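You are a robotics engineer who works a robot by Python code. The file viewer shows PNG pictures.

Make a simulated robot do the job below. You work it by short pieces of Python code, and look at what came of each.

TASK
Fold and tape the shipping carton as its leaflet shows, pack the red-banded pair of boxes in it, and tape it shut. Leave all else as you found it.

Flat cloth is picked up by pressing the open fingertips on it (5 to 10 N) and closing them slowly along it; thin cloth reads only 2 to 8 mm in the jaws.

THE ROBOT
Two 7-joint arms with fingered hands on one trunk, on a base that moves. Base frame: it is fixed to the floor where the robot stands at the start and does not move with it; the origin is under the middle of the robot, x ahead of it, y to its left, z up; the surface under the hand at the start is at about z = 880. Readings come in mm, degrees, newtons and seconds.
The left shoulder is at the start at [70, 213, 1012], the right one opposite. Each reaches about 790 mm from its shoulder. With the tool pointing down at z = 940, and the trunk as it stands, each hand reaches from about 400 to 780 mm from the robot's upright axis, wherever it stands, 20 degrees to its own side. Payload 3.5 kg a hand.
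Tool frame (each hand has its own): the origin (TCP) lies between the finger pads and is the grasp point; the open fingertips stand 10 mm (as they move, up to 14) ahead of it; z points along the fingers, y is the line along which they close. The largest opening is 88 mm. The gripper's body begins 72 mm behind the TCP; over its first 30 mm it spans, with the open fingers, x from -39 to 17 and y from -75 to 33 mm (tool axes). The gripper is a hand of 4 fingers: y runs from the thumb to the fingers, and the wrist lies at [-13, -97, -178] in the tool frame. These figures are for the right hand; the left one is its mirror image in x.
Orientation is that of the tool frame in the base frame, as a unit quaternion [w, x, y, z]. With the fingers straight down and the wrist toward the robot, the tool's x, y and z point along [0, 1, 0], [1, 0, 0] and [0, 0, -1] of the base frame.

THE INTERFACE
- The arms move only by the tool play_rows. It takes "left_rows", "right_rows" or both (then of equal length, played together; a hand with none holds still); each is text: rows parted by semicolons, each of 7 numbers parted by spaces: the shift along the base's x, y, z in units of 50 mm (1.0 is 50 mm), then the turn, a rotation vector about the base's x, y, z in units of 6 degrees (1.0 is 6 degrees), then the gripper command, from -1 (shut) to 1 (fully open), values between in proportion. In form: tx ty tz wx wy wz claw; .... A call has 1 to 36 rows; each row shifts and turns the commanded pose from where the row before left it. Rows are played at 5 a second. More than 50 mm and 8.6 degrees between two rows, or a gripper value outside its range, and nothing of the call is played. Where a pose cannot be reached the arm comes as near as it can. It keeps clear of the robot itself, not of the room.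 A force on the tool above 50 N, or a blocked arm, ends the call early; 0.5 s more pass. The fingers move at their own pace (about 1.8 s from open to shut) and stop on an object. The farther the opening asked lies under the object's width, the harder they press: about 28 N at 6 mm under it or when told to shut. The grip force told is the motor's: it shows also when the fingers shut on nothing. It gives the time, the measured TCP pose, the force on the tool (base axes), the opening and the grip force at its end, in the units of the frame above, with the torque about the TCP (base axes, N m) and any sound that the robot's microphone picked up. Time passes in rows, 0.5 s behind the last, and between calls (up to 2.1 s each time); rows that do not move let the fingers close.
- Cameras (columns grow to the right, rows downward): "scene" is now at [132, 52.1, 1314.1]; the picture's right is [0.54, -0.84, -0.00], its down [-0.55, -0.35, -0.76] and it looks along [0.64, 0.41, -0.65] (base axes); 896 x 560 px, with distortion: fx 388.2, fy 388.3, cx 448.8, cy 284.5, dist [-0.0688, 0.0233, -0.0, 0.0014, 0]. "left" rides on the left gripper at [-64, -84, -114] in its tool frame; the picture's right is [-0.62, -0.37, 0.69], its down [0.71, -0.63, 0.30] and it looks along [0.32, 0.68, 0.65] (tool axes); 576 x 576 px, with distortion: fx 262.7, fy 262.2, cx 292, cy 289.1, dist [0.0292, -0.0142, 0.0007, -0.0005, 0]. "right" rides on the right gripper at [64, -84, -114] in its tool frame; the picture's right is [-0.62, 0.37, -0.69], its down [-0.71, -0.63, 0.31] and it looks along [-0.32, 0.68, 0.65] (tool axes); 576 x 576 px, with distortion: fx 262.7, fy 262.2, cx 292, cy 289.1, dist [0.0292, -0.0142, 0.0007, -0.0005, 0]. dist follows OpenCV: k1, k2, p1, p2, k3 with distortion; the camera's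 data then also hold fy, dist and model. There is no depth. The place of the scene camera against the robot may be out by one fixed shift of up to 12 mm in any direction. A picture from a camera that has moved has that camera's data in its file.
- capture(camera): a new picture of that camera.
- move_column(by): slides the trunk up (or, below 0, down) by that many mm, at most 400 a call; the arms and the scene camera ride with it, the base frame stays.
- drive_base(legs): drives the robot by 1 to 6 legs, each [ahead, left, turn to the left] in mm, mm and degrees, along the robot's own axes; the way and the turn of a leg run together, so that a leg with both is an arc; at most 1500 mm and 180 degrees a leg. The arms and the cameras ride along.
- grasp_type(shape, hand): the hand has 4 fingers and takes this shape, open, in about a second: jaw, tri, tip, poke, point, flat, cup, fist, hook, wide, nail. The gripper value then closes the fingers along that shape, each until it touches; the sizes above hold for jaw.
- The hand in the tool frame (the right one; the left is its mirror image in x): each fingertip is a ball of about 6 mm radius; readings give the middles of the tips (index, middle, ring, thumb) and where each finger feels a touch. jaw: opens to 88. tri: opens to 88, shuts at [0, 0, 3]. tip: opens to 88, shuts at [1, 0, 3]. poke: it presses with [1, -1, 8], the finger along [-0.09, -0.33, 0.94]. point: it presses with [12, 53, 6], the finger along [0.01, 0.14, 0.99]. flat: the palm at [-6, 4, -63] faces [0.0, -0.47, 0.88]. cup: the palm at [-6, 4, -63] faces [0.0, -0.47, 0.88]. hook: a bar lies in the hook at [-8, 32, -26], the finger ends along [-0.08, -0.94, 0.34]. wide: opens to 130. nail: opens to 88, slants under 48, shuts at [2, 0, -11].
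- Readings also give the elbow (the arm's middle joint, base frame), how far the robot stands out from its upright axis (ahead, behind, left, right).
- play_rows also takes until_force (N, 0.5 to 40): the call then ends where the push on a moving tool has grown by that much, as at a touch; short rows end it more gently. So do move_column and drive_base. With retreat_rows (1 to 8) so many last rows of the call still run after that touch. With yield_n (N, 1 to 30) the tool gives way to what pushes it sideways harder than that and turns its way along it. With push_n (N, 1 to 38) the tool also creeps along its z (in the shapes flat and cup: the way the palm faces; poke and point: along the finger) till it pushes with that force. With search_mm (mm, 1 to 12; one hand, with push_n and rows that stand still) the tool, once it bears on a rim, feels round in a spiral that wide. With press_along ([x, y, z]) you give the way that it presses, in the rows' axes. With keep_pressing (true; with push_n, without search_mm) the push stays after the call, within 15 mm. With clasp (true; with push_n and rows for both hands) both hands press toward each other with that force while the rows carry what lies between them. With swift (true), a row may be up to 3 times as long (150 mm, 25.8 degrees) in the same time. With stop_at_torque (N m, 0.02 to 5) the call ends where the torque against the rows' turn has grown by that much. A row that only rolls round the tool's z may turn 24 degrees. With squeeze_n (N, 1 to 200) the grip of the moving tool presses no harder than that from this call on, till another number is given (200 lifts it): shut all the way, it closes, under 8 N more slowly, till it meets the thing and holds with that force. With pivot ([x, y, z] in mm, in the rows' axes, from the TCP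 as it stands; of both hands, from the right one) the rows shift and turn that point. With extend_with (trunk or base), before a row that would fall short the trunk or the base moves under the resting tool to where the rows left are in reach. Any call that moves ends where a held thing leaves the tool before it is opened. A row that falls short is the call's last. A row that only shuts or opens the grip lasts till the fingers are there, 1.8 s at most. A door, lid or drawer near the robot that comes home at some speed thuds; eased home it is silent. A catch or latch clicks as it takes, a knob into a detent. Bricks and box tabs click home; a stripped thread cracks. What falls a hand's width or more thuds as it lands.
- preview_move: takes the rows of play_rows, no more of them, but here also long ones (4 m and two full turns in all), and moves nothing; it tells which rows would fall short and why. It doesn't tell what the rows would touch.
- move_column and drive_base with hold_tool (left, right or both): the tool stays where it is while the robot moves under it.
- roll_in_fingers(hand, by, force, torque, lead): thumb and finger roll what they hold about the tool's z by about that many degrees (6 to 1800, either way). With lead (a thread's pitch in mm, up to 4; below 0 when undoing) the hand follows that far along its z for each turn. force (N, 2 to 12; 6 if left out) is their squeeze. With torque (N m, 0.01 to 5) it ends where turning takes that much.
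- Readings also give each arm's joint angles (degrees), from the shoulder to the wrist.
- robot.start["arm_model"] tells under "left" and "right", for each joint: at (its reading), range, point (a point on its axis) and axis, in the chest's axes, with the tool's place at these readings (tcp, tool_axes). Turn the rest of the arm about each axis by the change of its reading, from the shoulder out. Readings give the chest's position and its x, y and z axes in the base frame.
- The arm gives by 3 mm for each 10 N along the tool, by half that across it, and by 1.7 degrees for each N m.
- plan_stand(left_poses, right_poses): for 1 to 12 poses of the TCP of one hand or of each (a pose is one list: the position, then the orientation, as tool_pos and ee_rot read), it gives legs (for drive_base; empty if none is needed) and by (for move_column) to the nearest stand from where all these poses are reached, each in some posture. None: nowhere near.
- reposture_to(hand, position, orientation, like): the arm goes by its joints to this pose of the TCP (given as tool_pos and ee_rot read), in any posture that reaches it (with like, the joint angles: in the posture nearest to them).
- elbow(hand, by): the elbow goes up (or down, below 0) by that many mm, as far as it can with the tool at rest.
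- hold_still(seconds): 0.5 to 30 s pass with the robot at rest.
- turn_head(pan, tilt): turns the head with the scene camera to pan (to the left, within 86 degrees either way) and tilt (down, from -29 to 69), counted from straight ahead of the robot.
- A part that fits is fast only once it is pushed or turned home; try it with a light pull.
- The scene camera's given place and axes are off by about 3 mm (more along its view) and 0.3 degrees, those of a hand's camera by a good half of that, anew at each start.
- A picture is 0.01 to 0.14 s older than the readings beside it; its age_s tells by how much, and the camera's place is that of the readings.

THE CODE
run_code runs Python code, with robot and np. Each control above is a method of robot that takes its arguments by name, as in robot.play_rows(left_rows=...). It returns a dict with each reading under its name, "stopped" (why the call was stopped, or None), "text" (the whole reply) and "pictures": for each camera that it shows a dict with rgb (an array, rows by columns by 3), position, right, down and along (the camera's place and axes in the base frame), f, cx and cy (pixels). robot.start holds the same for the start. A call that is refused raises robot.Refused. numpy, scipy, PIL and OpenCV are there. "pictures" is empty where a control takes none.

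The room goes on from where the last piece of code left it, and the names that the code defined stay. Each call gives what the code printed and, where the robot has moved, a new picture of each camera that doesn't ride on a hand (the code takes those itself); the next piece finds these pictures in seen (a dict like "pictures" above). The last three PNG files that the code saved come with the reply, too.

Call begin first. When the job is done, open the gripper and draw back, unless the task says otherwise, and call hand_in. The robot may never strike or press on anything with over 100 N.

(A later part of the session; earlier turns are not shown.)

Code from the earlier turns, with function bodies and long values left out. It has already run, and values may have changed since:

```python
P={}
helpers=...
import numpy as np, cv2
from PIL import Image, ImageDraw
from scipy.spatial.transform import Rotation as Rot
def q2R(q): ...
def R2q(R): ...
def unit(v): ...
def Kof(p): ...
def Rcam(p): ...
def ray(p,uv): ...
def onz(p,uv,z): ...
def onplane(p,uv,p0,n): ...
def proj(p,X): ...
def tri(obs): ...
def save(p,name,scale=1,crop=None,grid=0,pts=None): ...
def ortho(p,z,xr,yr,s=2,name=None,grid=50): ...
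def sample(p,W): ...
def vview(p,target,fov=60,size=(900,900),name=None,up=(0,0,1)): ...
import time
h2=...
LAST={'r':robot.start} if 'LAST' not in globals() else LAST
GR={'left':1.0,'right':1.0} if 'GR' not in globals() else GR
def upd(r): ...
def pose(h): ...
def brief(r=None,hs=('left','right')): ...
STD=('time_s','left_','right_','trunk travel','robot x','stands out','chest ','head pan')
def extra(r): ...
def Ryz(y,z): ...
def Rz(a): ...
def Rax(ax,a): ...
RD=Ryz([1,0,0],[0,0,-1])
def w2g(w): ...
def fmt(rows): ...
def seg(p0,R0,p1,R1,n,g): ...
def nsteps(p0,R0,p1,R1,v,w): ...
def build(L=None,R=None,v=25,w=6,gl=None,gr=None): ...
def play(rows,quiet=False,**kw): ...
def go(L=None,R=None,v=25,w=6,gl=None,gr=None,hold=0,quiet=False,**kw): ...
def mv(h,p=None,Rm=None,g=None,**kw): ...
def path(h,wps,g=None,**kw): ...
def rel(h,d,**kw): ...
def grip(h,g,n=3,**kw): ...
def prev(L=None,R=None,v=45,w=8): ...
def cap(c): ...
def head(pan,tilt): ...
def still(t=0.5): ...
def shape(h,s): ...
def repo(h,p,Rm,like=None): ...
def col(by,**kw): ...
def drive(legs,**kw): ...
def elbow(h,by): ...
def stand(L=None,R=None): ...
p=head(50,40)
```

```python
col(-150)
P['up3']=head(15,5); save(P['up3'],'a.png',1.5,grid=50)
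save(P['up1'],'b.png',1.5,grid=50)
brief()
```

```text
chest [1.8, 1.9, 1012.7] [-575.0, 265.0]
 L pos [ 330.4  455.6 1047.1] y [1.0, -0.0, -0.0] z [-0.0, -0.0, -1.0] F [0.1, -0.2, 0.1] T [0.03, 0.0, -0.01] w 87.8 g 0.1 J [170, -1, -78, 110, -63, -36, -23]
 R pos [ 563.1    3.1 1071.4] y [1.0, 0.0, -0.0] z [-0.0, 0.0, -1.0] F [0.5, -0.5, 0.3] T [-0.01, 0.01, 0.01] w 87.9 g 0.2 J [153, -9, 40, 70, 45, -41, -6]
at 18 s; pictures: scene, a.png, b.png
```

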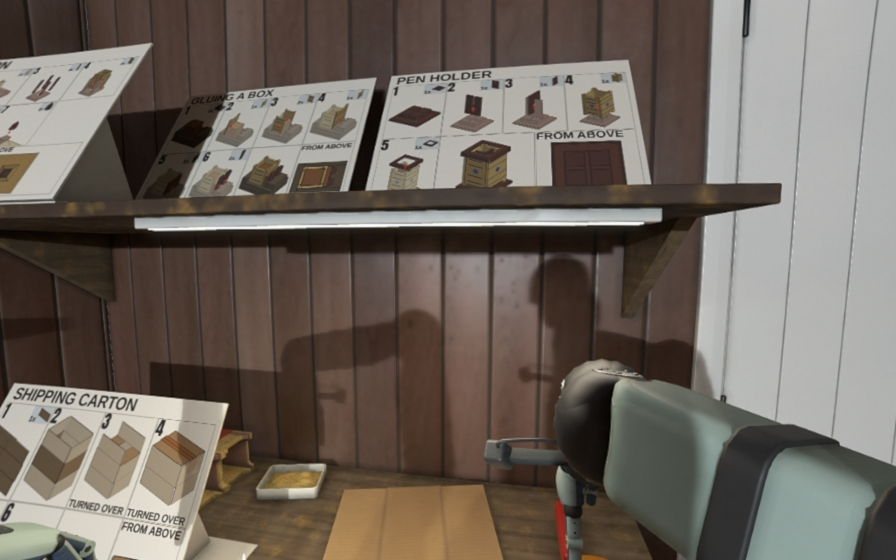

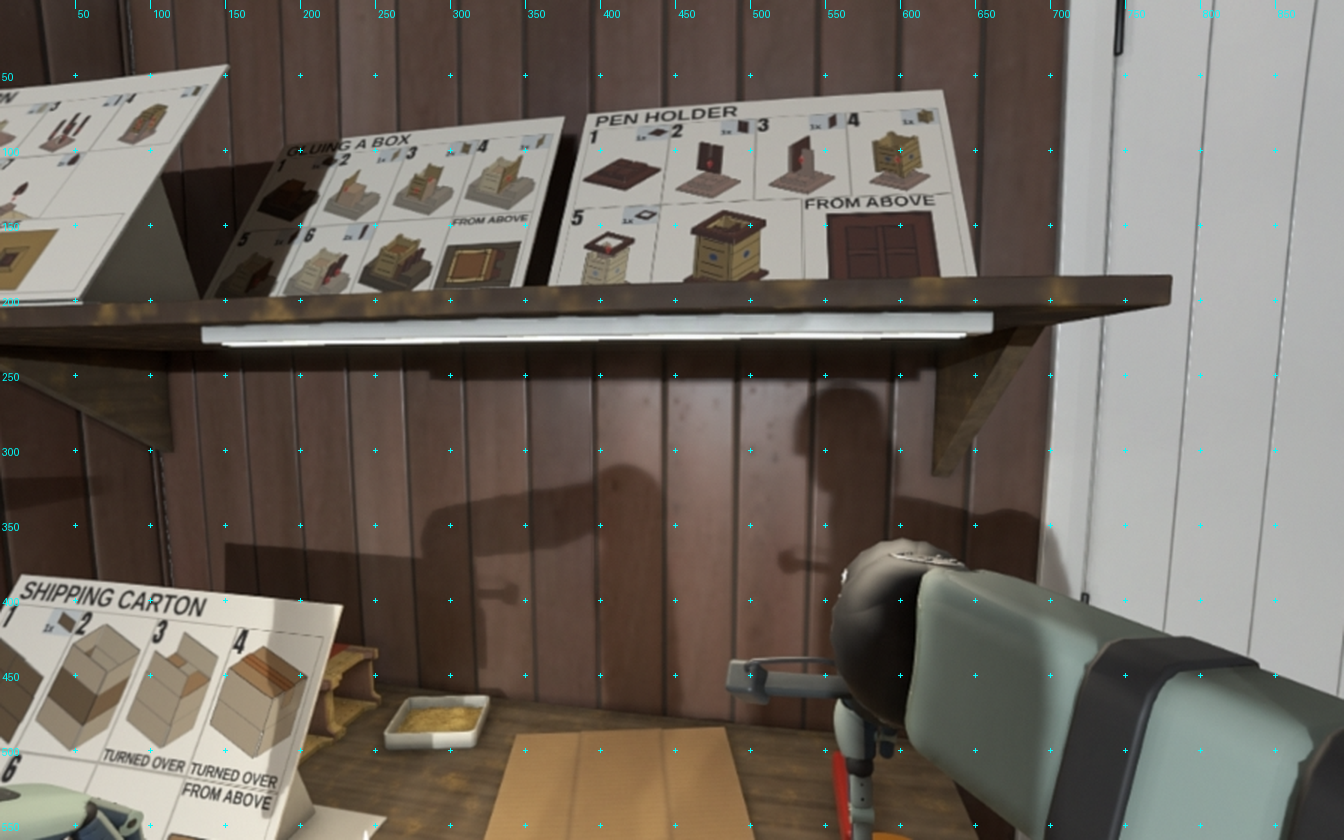

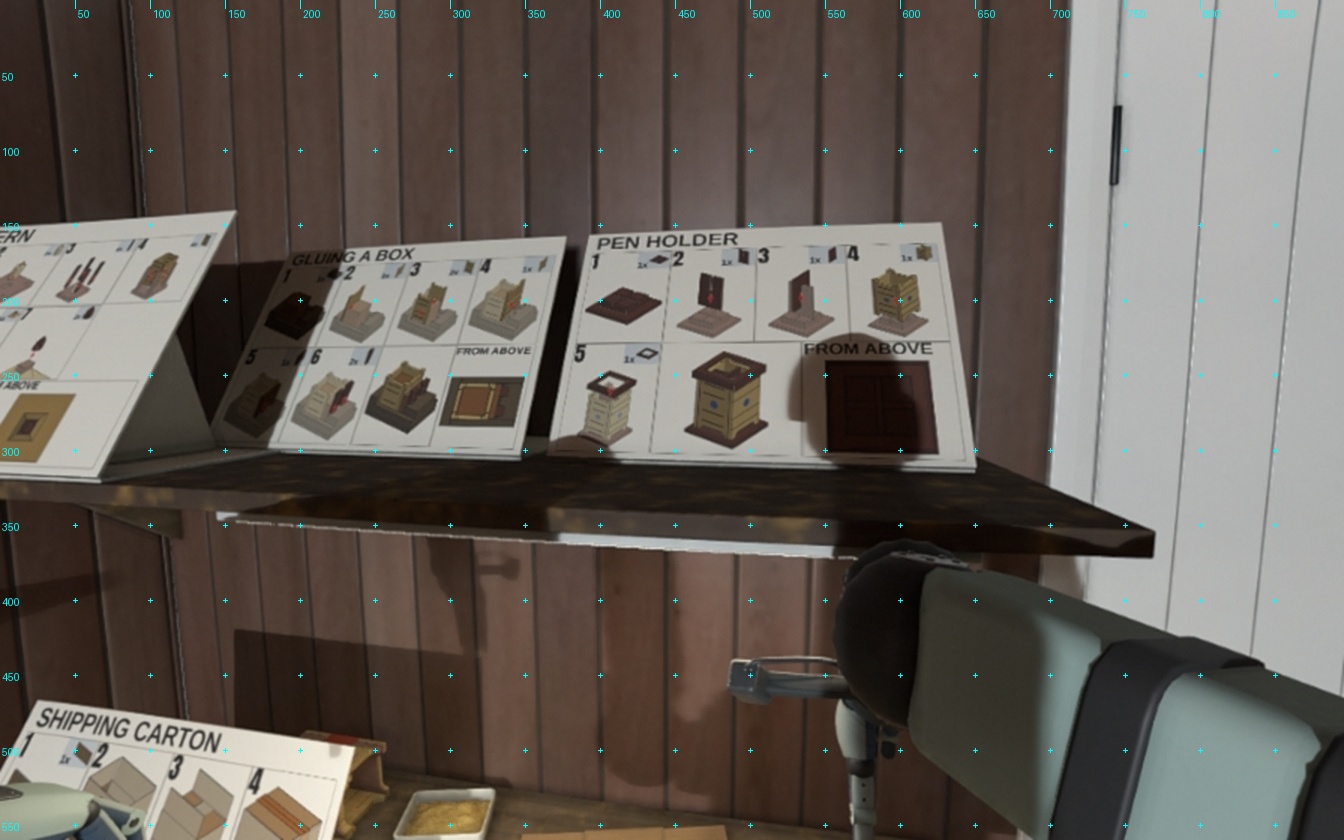

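```python
print(tri([(P['up3'],(781,203)),(P['up1'],(769,371))]))
print(tri([(P['up3'],(135,228)),(P['up1'],(145,345))]))
print('leaflet top',tri([(P['up3'],(228,403)),(robot.start['pictures']['scene'],(372,96)),(P['l1'],(241,222))]))
R1=Rz(60)@RD
prev(L=((260,620,1100),R1))
```

```text
(array([ 547.8, -164.3, 1418.9]), [0.2, 0.2])
(array([ 507.6,  532.8, 1405.4]), [0.4, 0.4])
leaflet top (array([ 593.4,  487.1, 1150.2]), [0.9, 3.5, 3.3])
every row is in reach
left fingertips at the last pose, as now bent (base frame): [[288.0, 658.0, 1100.0], [277.0, 665.0, 1099.0], [265.0, 672.0, 1102.0], [234.0, 574.0, 1100.0]]
at 18 s; pictures: scene
```

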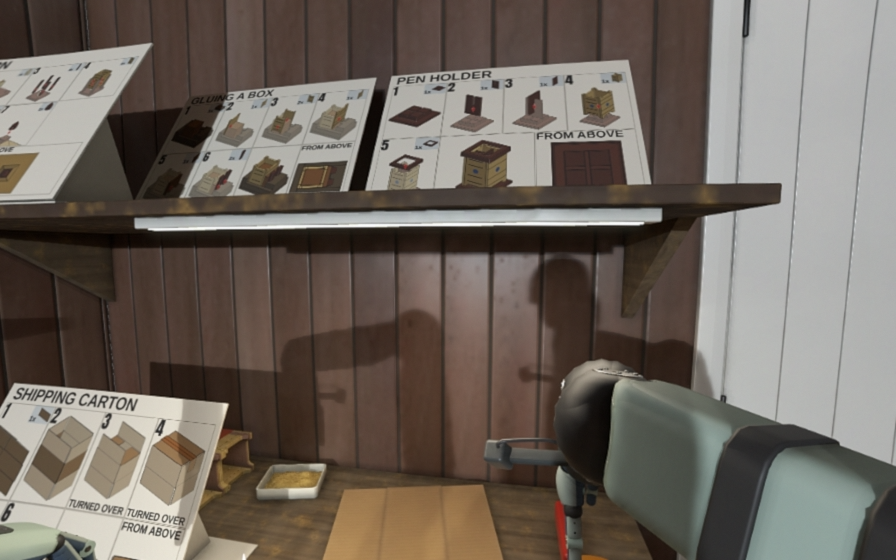

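```python
R1=Rz(55)@RD
mv('left',(290,720,1090),R1,v=30)
P['l2']=cap('left'); save(P['l2'],'a.png',1.5)
vview(P['l2'],(510,700,1010),90,(1300,900),'b.png')
P['s2']=head(45,30); vview(P['s2'],(510,700,1010),45,(1200,900),'c.png')
print(LAST['r']['left_elbow'])
```

```text
> left joints allow a turn about the tool's z of: [20.0, -90.0]
 L pos [ 291.4  718.2 1090.5] y [0.58, 0.82, 0.0] z [0.0, -0.0, -1.0] F [0.1, 0.4, -0.5] T [0.03, -0.02, -0.01] w 87.8 g 0.1 J [162, 28, -87, 59, -48, -44, 21]
[144.2, 380.5, 1246.9]
at 21 s; pictures: scene, a.png, b.png, c.png
```

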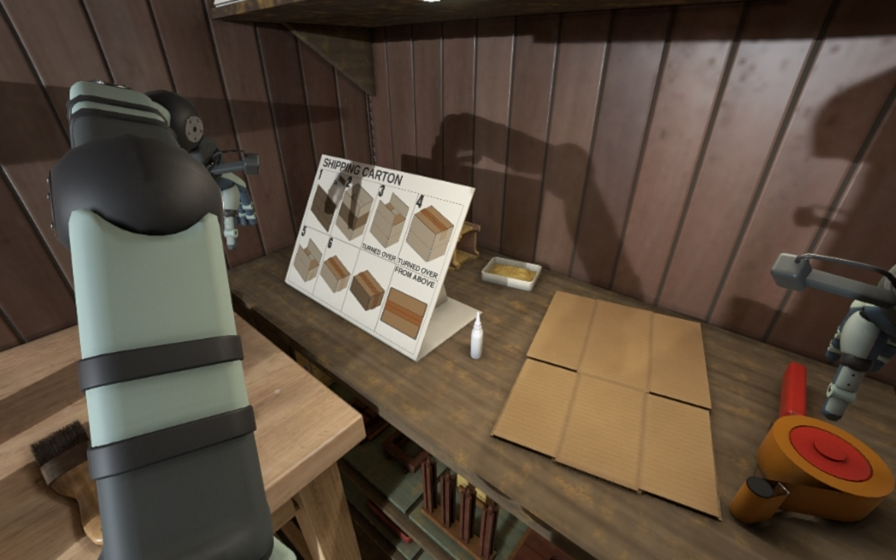

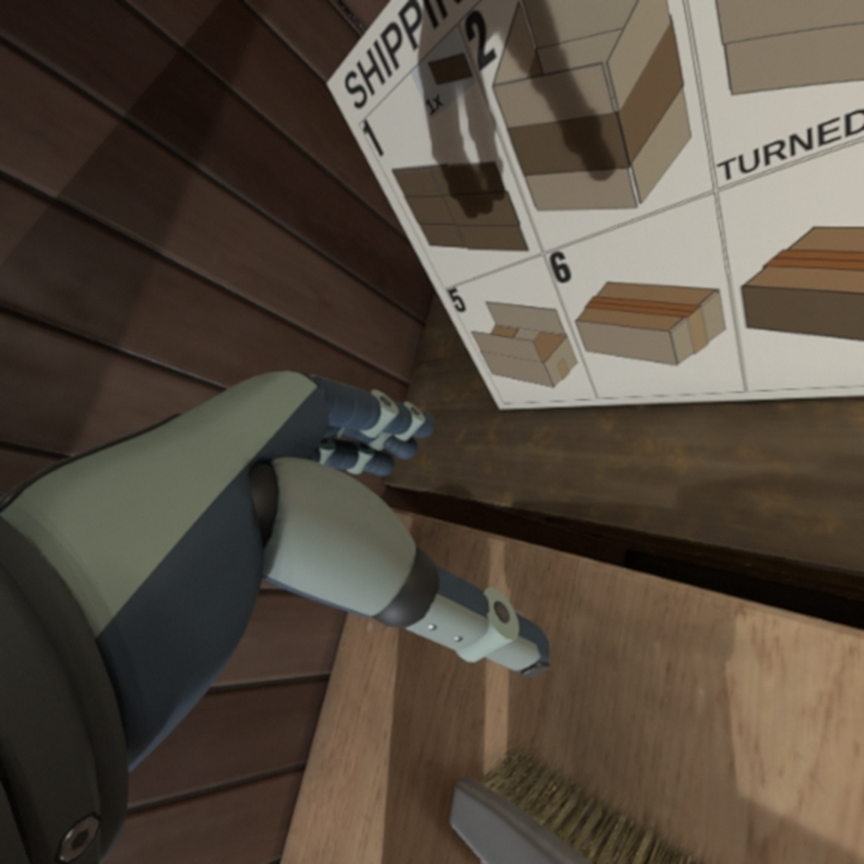

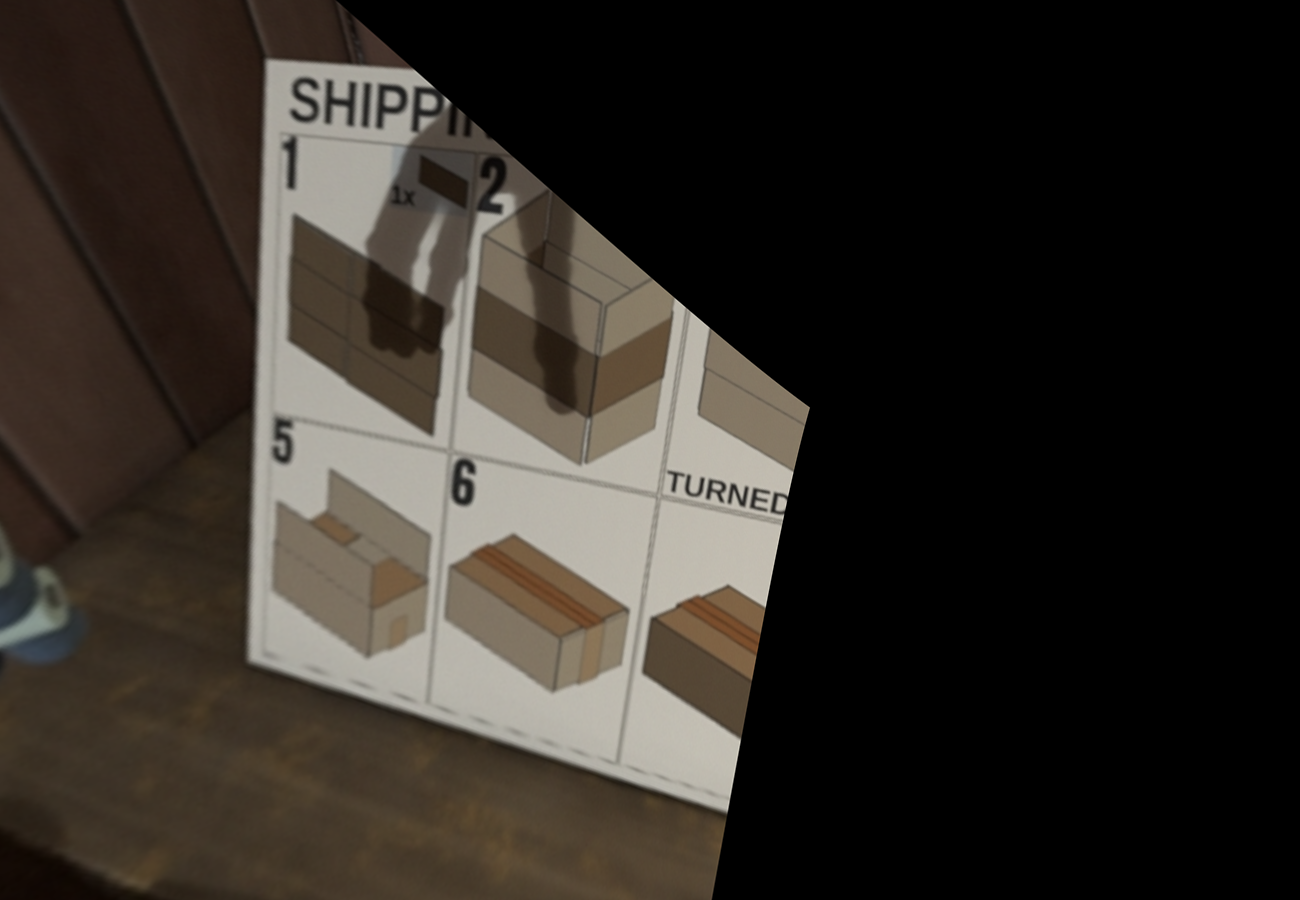

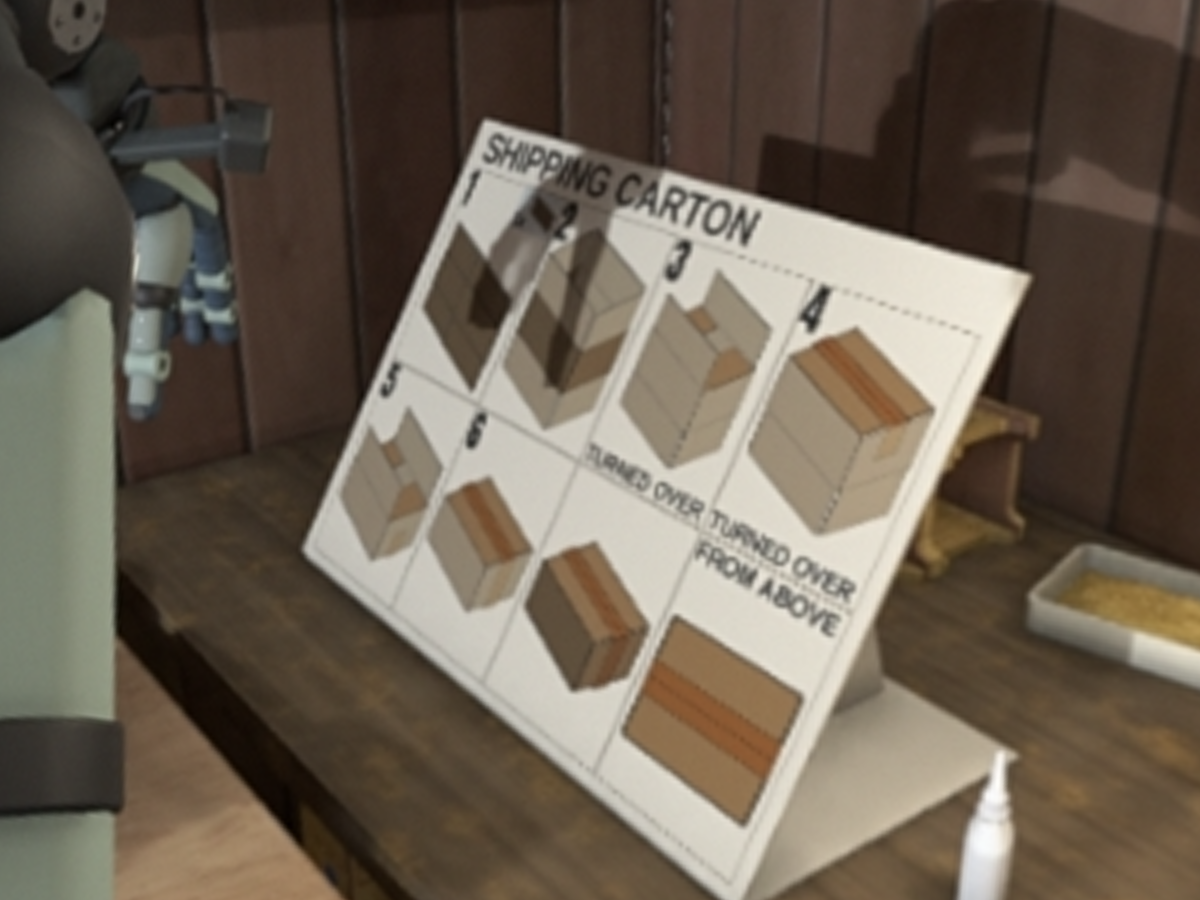

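```python
R1=Rax([0,1,0],-12)@Rz(25)@RD
mv('left',(330,720,1130),R1,v=30)
P['l3']=cap('left')
# rectified leaflet
A=np.array([446.7,482.9,880]);B=np.array([408,917,880]);C=np.array([593.4,487.1,1150.2])
def rect(p,name,s=2.6):
    u=unit(A-B); n=unit(np.cross(u,C-A)); vv=np.cross(n,u)
    U,V=np.meshgrid(np.arange(-10,450,1/s),np.arange(320,-10,-1/s))
    Image.fromarray(sample(p,B+U[...,None]*u+V[...,None]*vv)).save(name)
rect(P['l3'],'a.png')
mv('left',(350,620,1130),R1,v=30)
P['l4']=cap('left'); rect(P['l4'],'b.png'); save(P['l4'],'c.png',1.5)
```

```text
> left joints allow a turn about the tool's z of: [10.0, -100.0]
 L pos [ 328.2  719.8 1131.5] y [0.88, 0.43, 0.19] z [0.21, 0.0, -0.98] F [0.5, 0.0, 0.0] T [-0.02, 0.01, 0.0] w 87.8 g 0.1 J [170, 58, -47, 11, -56, -77, 11]
   > left hand out of reach, approached as far as the arm can: row 2 (row 2: joint 4, 5 at its end (1 is at the shoulder); short by 5.0 mm and 0.0 degrees)
   > left joints allow a turn about the tool's z of: [30.0, 0.0]
 L pos [ 340.9  675.6 1130.5] y [0.89, 0.42, 0.18] z [0.21, -0.0, -0.98] F [-0.3, 0.3, 0.0] T [-0.02, -0.02, 0.0] w 87.8 g 0.1 J [165, 59, -49, 3, -85, -72, 42]
at 25 s; pictures: scene, a.png, b.png, c.png
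```

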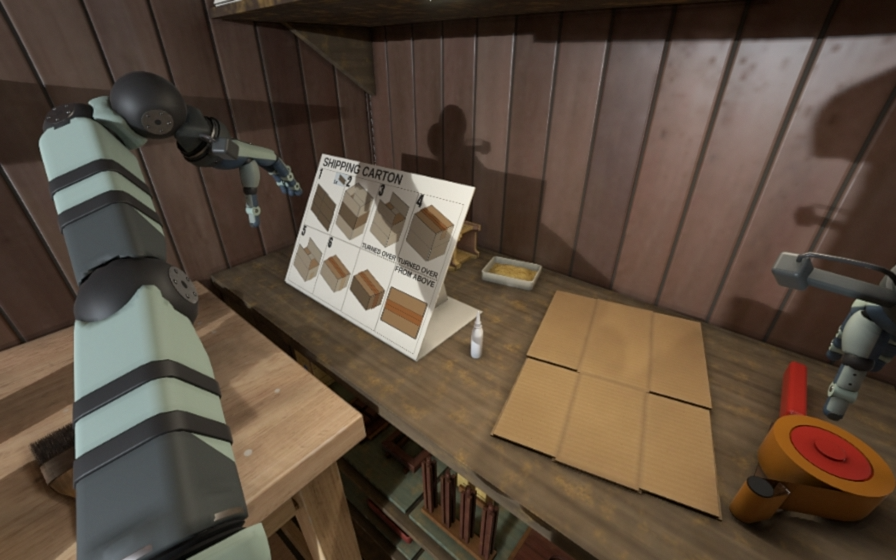

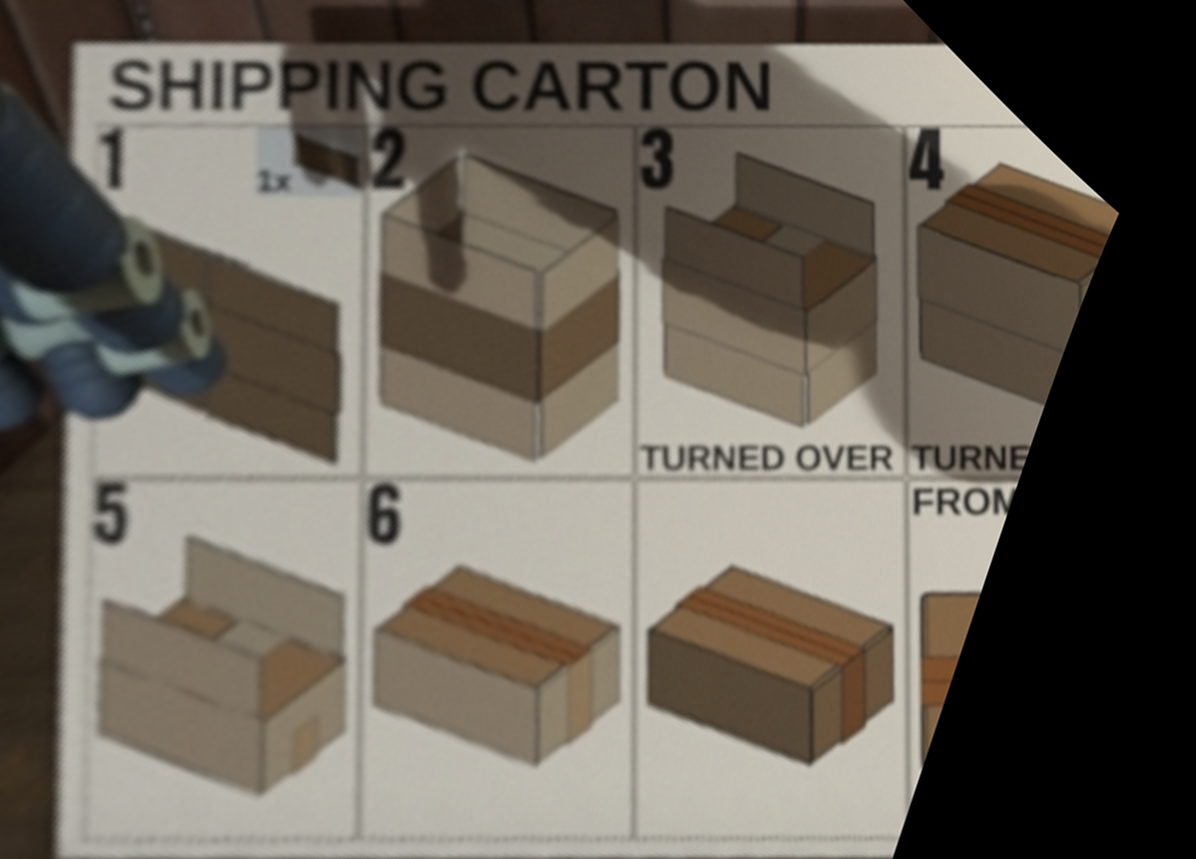

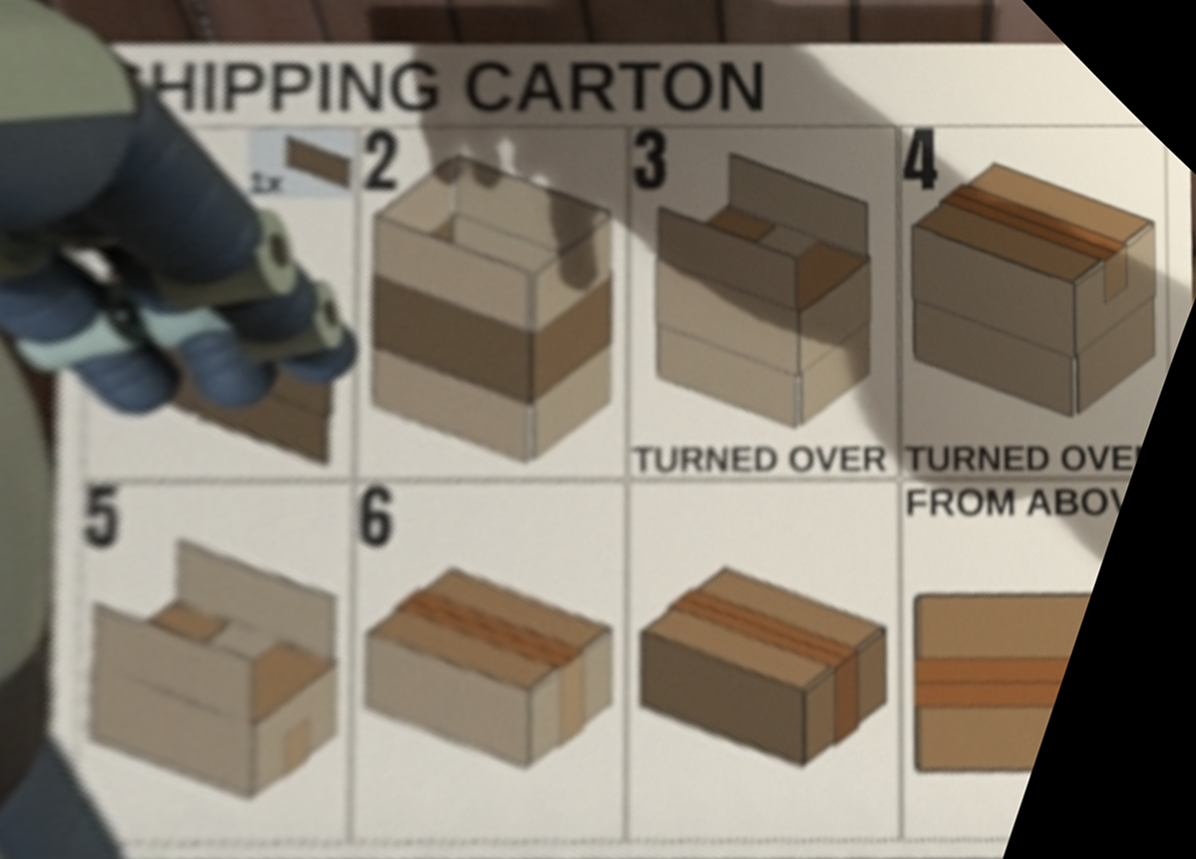

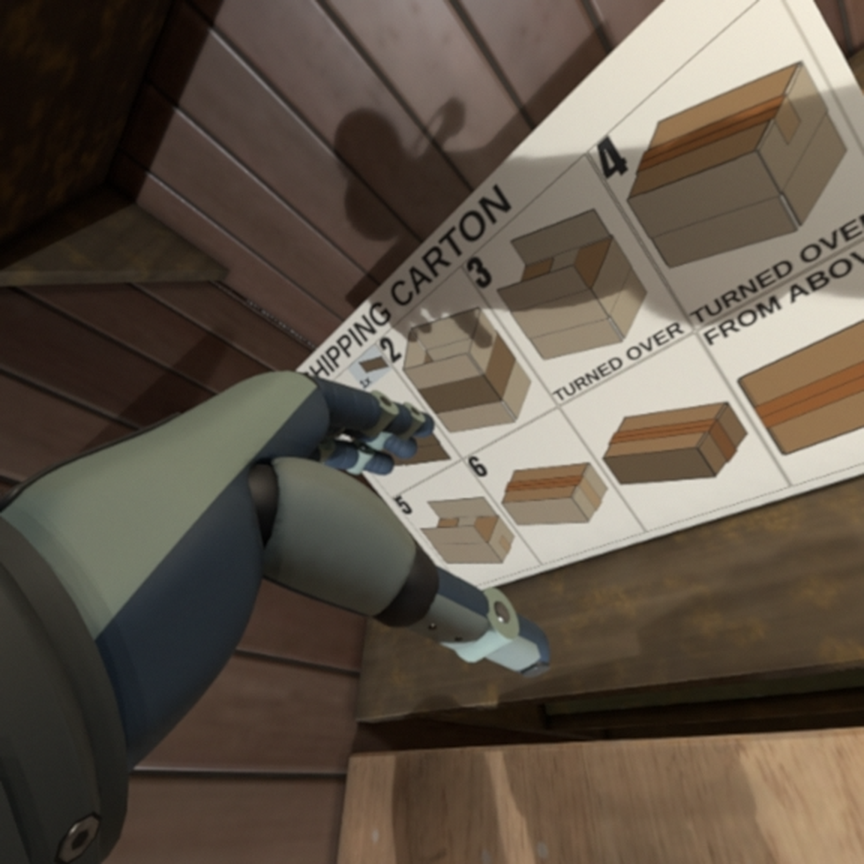

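```python
h3 = r'''
from scipy.optimize import least_squares
AM=robot.start['arm_model']
def _rv(a,t):
    K=np.array([[0,-a[2],a[1]],[a[2],0,-a[0]],[-a[1],a[0],0]]); return np.eye(3)+np.sin(t)*K+(1-np.cos(t))*K@K
_A={h:dict(at=np.array(AM[h]['at'],float),rng=np.array(AM[h]['range'],float),pt=np.array(AM[h]['point'],float),ax=np.array([unit(a) for a in AM[h]['axis']]),tcp=np.array(AM[h]['tcp'],float),R=np.array(AM[h]['tool_axes'],float).T) for h in ('left','right')}
def chest():
    r=LAST['r']; return np.array(r['chest position'],float), np.array(r['chest axes'],float).T
def fk(h,q,ch=None,full=False):
    a=_A[h]; c,Rc=ch or chest(); R=Rc.copy(); t=c.copy(); pts=[]; axs=[]
    for i in range(7):
        pts.append(R@a['pt'][i]+t); axs.append(R@a['ax'][i])
        Ri=_rv(a['ax'][i],np.radians(q[i]-a['at'][i])); t=t+R@(a['pt'][i]-Ri@a['pt'][i]); R=R@Ri
    if full: return R@a['tcp']+t,R@a['R'],np.array(pts),np.array(axs)
    return R@a['tcp']+t,R@a['R']
def ik1(h,p,Rm,q0,ch=None,margin=3,it=60,center=0.0):
    a=_A[h]; lo=a['rng'][:,0]+margin; hi=a['rng'][:,1]-margin; q=np.clip(np.array(q0,float),lo,hi); mid=(lo+hi)/2; half=(hi-lo)/2
    for k in range(it):
        P_,R_,pts,axs=fk(h,q,ch,True)
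        e=np.r_[np.array(p)-P_,200*Rot.from_matrix(Rm@R_.T).as_rotvec()]
        if np.linalg.norm(e)<0.3 and (center==0 or k>it//2): break
        J=np.r_[np.cross(axs,P_-pts).T,200*axs.T]
        free=np.ones(7,bool)
        for _ in range(3):
            Jf=J*free; Ji=Jf.T@np.linalg.inv(Jf@Jf.T+np.eye(6)*40)
            dq=np.degrees(Ji@e)
            if center and k<it-8: dq+=(np.eye(7)-Ji@Jf)@(-center*((q-mid)/half)**5*free)
            b=((q<=lo)&(dq<0))|((q>=hi)&(dq>0))
            if not (b&free).any(): break
            free&=~b
        m=np.abs(dq).max()
        if m>20: dq*=20/m
        q=np.clip(q+dq,lo,hi)
    return q,np.linalg.norm(e)
def marg(h,q):
    a=_A[h]; return float(min((q-a['rng'][:,0]).min(),(a['rng'][:,1]-q).min()))
def iks(h,p,Rm,ch=None,n=24,seed=0,show=True,margin=3):
    a=_A[h]; rs=np.random.RandomState(seed); out=[]
    for i in range(n):
        q0=np.array(LAST['r'][h+'_joint angles']) if i==0 else rs.uniform(a['rng'][:,0],a['rng'][:,1])
        q,e=ik1(h,p,Rm,q0,ch,margin,center=15)
        if e<2 and all(np.abs(q-o).max()>15 for o in out): out.append(q)
    out.sort(key=lambda q:-marg(h,q))
    if show:
        for q in out[:6]:
            pts=fk(h,q,ch,True)[2]; print('  q',np.round(q).astype(int).tolist(),'m',round(marg(h,q)),'elbow',np.round(pts[3]),'wrist',np.round(pts[4]))
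        if not out: print('  no IK')
    return out
def J(h): return np.array(LAST['r'][h+'_joint angles'],float)
'''
open('h3.py','w').write(h3); exec(h3)
for h in ('left','right'):
    print(fk(h,J(h))[0],pose(h)[0],fk(h,J(h),full=True)[2][3],LAST['r'][h+'_elbow'])
t=time.time()
iks('left',(450,300,1100),RD); print()
iks('left',(450,300,1100),Ryz([0.3,-1,0],[1,0.3,0])); print()
iks('left',(450,300,1000),Ryz([0.7,0,0.7],[0.7,0,-0.7])); print(time.time()-t)
```

```text
[ 337.6  672.4 1132.1] [ 340.9  675.6 1130.5] [ 123.4  477.7 1134.5] [124.3, 476.4, 1135.7]
[ 559.5    1.  1072.5] [ 562.8    3.2 1071.4] [ 220.2 -149.  1259.5] [221.9, -150.4, 1260.1]
  q [167, -18, -55, 101, -63, -33, 11] m 3 elbow [ 151.  143. 1288.] wrist [ 286.  320. 1303.]
  q [167, 47, 53, 97, 81, -25, -46] m 3 elbow [ 136.  412. 1221.] wrist [ 297.  290. 1317.]

  no IK

  no IK
4.395844459533691
at 25 s; pictures: none, as the robot has not moved
```

```python
path('left',[((330,720,1130),R1),((290,720,1090),Rz(55)@RD),((200,620,1090),Rz(70)@RD)],v=30)
P['l5']=cap('left'); save(P['l5'],'a.png',1.5)
P['s3']=head(86,35); save(P['s3'],'b.png',1.5)
vview(P['left'],onz(P['left'],(110,330),930),35,(1000,800),'c.png')
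```

```text
> left hand out of reach, approached as far as the arm can: row 8 (row 8: joint 4, 5 at its end (1 is at the shoulder); short by 10.0 mm and 5.0 degrees)
   > left joints allow a turn about the tool's z of: [10.0, 0.0]
 L pos [ 295.   719.  1097.4] y [0.65, 0.76, 0.03] z [0.03, 0.0, -1.0] F [-0.1, 0.0, -0.2] T [0.0, 0.01, 0.0] w 87.8 g 0.1 J [165, 57, -83, 1, -84, -60, 60]
at 28 s; pictures: scene, a.png, b.png, c.png
```

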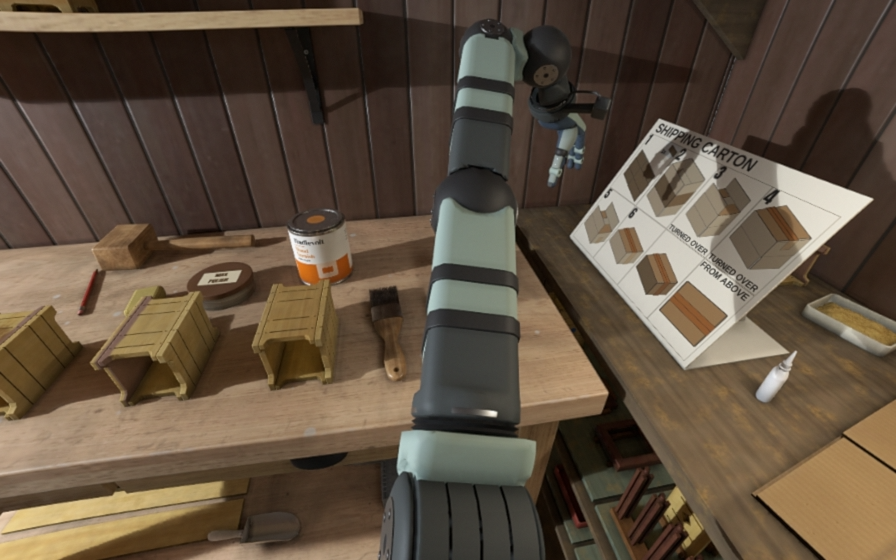

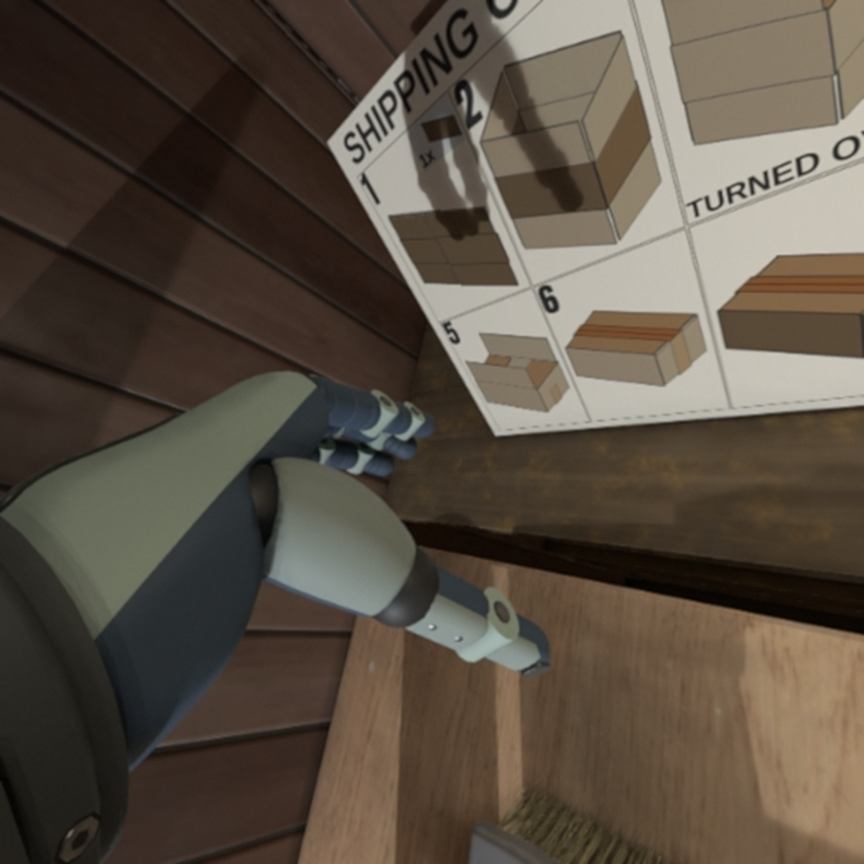

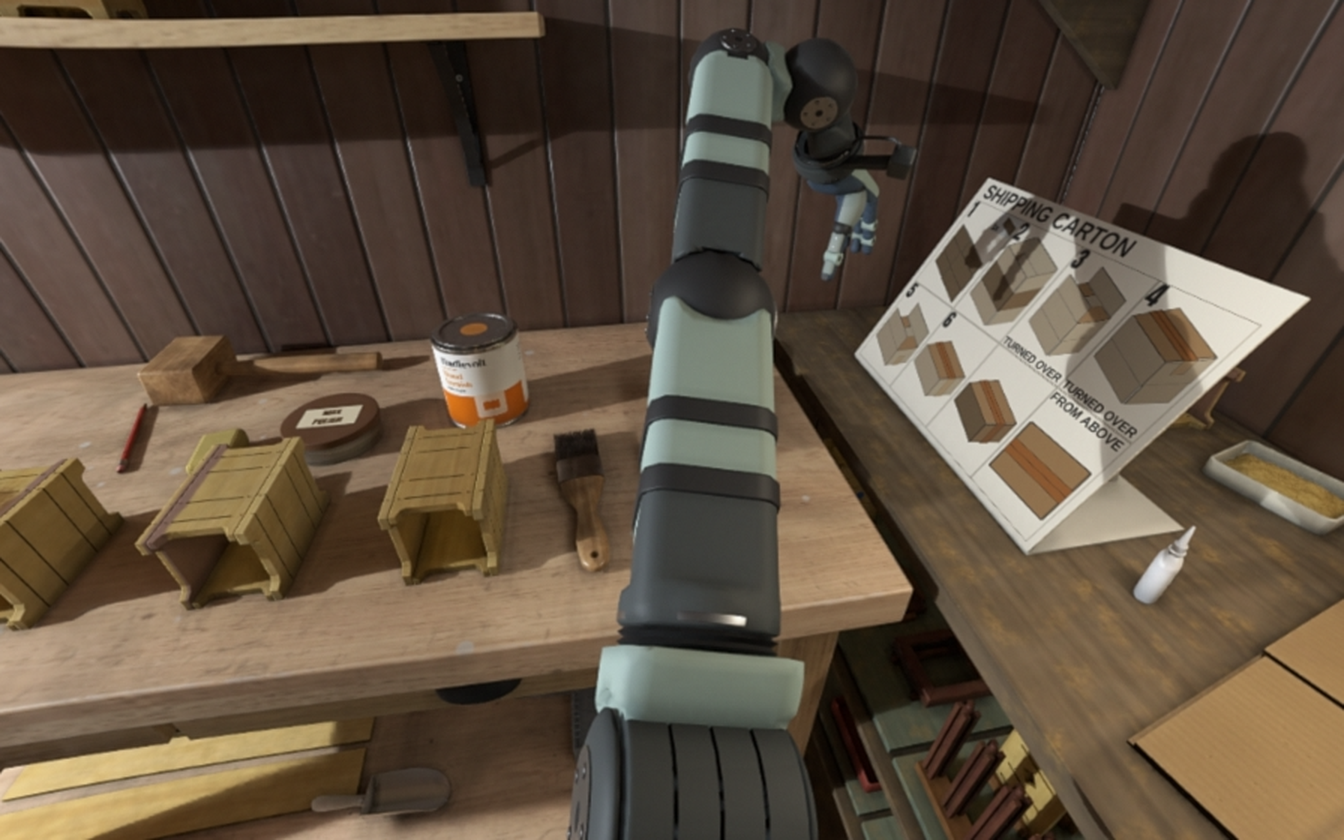

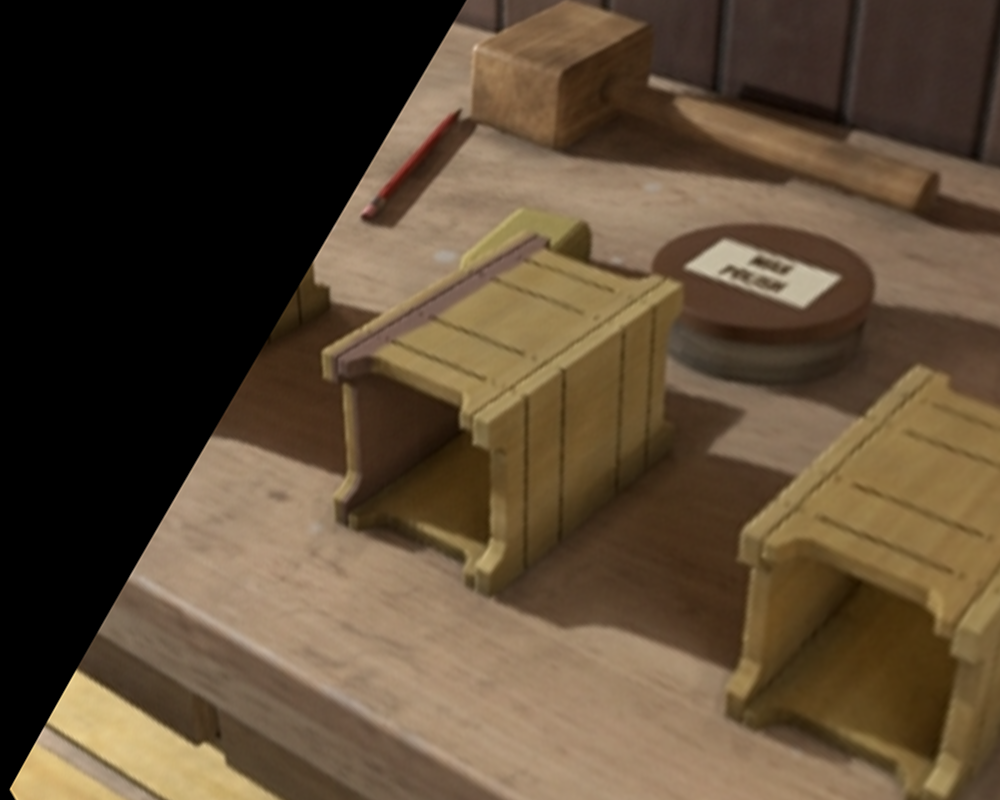

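```python
def jpath(h,q1,n=6):
    q0=J(h)
    for t in np.linspace(0,1,n):
        p,Rm,pts,_=fk(h,q0+(np.array(q1)-q0)*t,full=True); print('   ',np.round(p),'z',np.round(Rm[:,2],2).tolist(),'elb',np.round(pts[3]),'wr',np.round(pts[5]))
Rt=Rz(40)@RD; pt=(300,520,1060)
s=iks('left',pt,Rt)
jpath('left',s[0])
```

```text
q [153, -7, -97, 110, -64, -26, 6] m 16 elbow [ 200.  208. 1279.] wrist [ 167.  428. 1271.]
    [ 292.  717. 1101.] z [0.04, 0.01, -1.0] elb [ 108.  477. 1144.] wr [ 213.  651. 1275.]
    [ 314.  689. 1107.] z [-0.01, -0.06, -1.0] elb [ 128.  441. 1195.] wr [ 238.  640. 1289.]
    [ 325.  654. 1108.] z [-0.03, -0.09, -1.0] elb [ 150.  393. 1235.] wr [ 250.  616. 1292.]
    [ 325.  614. 1101.] z [-0.04, -0.09, -1.0] elb [ 170.  336. 1263.] wr [ 249.  578. 1285.]
    [ 317.  569. 1085.] z [-0.02, -0.06, -1.0] elb [ 188.  274. 1278.] wr [ 237.  528. 1267.]
    [ 300.  520. 1060.] z [-0.0, -0.0, -1.0] elb [ 200.  208. 1279.] wr [ 218.  467. 1238.]
at 28 s; pictures: none, as the robot has not moved
```

```python
repo('left',pt,Rt,like=s[0])
r=col(120,hold_tool='both'); brief()
Rv=Rz(35)@RD
prev(L=[((420,340,1080),Rz(10)@RD),((620,360,1080),Rz(25)@RD)])
s=iks('left',(620,360,1080),Rz(25)@RD)
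```

```text
L pos [ 299.2  519.9 1060.6] y [0.77, 0.64, -0.0] z [-0.0, -0.0, -1.0] F [0.8, 1.1, -1.3] T [0.0, 0.02, 0.0] w 87.8 g 0.1 J [151, -6, -100, 110, -67, -25, 6]
chest [3.6, 0.5, 1131.6] [-695.0, 145.0]
 L pos [ 299.6  519.8 1058.9] y [0.77, 0.64, -0.0] z [-0.0, -0.0, -1.0] F [0.1, 0.1, -0.4] T [-0.02, -0.01, 0.01] w 87.8 g 0.1 J [142, -1, -93, 126, -62, -6, -7]
 R pos [ 562.7    3.4 1070.9] y [1.0, 0.0, -0.0] z [-0.0, 0.0, -1.0] F [-0.5, 0.1, 0.1] T [-0.02, 0.0, 0.0] w 87.9 g 0.0 J [145, -6, 43, 87, 42, -20, 4]
every row is in reach
left fingertips at the last pose, as now bent (base frame): [[667.0, 376.0, 1079.0], [662.0, 389.0, 1078.0], [656.0, 402.0, 1081.0], [575.0, 339.0, 1080.0]]
  q [135, 34, 42, 71, 62, -10, -32] m 22 elbow [ 267.  359. 1299.] wrist [ 483.  303. 1308.]
  q [136, -9, -45, 78, -34, -24, 34] m 14 elbow [ 291.  185. 1329.] wrist [ 466.  320. 1296.]
  q [-52, 142, -120, 67, 73, -1, -39] m 5 elbow [ 276.  373. 1273.] wrist [ 487.  311. 1315.]
at 34 s; pictures: scene
```

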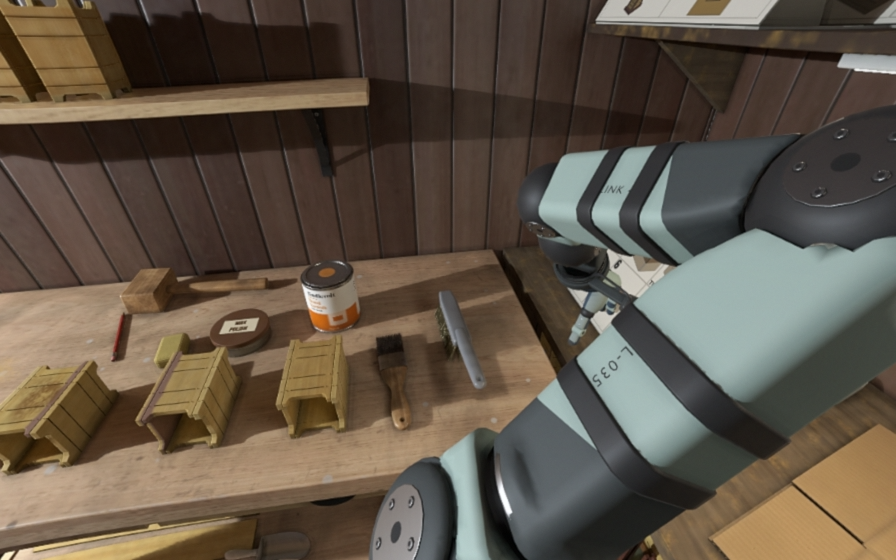

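```python
W=[((420,340,1070),Rz(20)@RD),((640,350,1060),Rz(55)@RD)]
prev(L=W)
path('left',W,v=30)
P['l6']=cap('left'); save(P['l6'],'a.png',1.5)
vview(P['l6'],(780,750,920),40,(1000,800),'b.png')
head(15,45)
```

```text
every row is in reach
left fingertips at the last pose, as now bent (base frame): [[673.0, 387.0, 1059.0], [662.0, 396.0, 1058.0], [650.0, 404.0, 1061.0], [612.0, 309.0, 1060.0]]
   > left joints allow a turn about the tool's z of: [110.0, -50.0]
 L pos [ 639.8  351.1 1061.9] y [0.57, 0.82, 0.0] z [-0.0, 0.0, -1.0] F [-0.6, -0.3, -0.6] T [0.0, -0.01, -0.02] w 87.8 g 0.1 J [133, -10, -28, 70, 0, -42, 48]
at 41 s; pictures: scene, a.png, b.png
```

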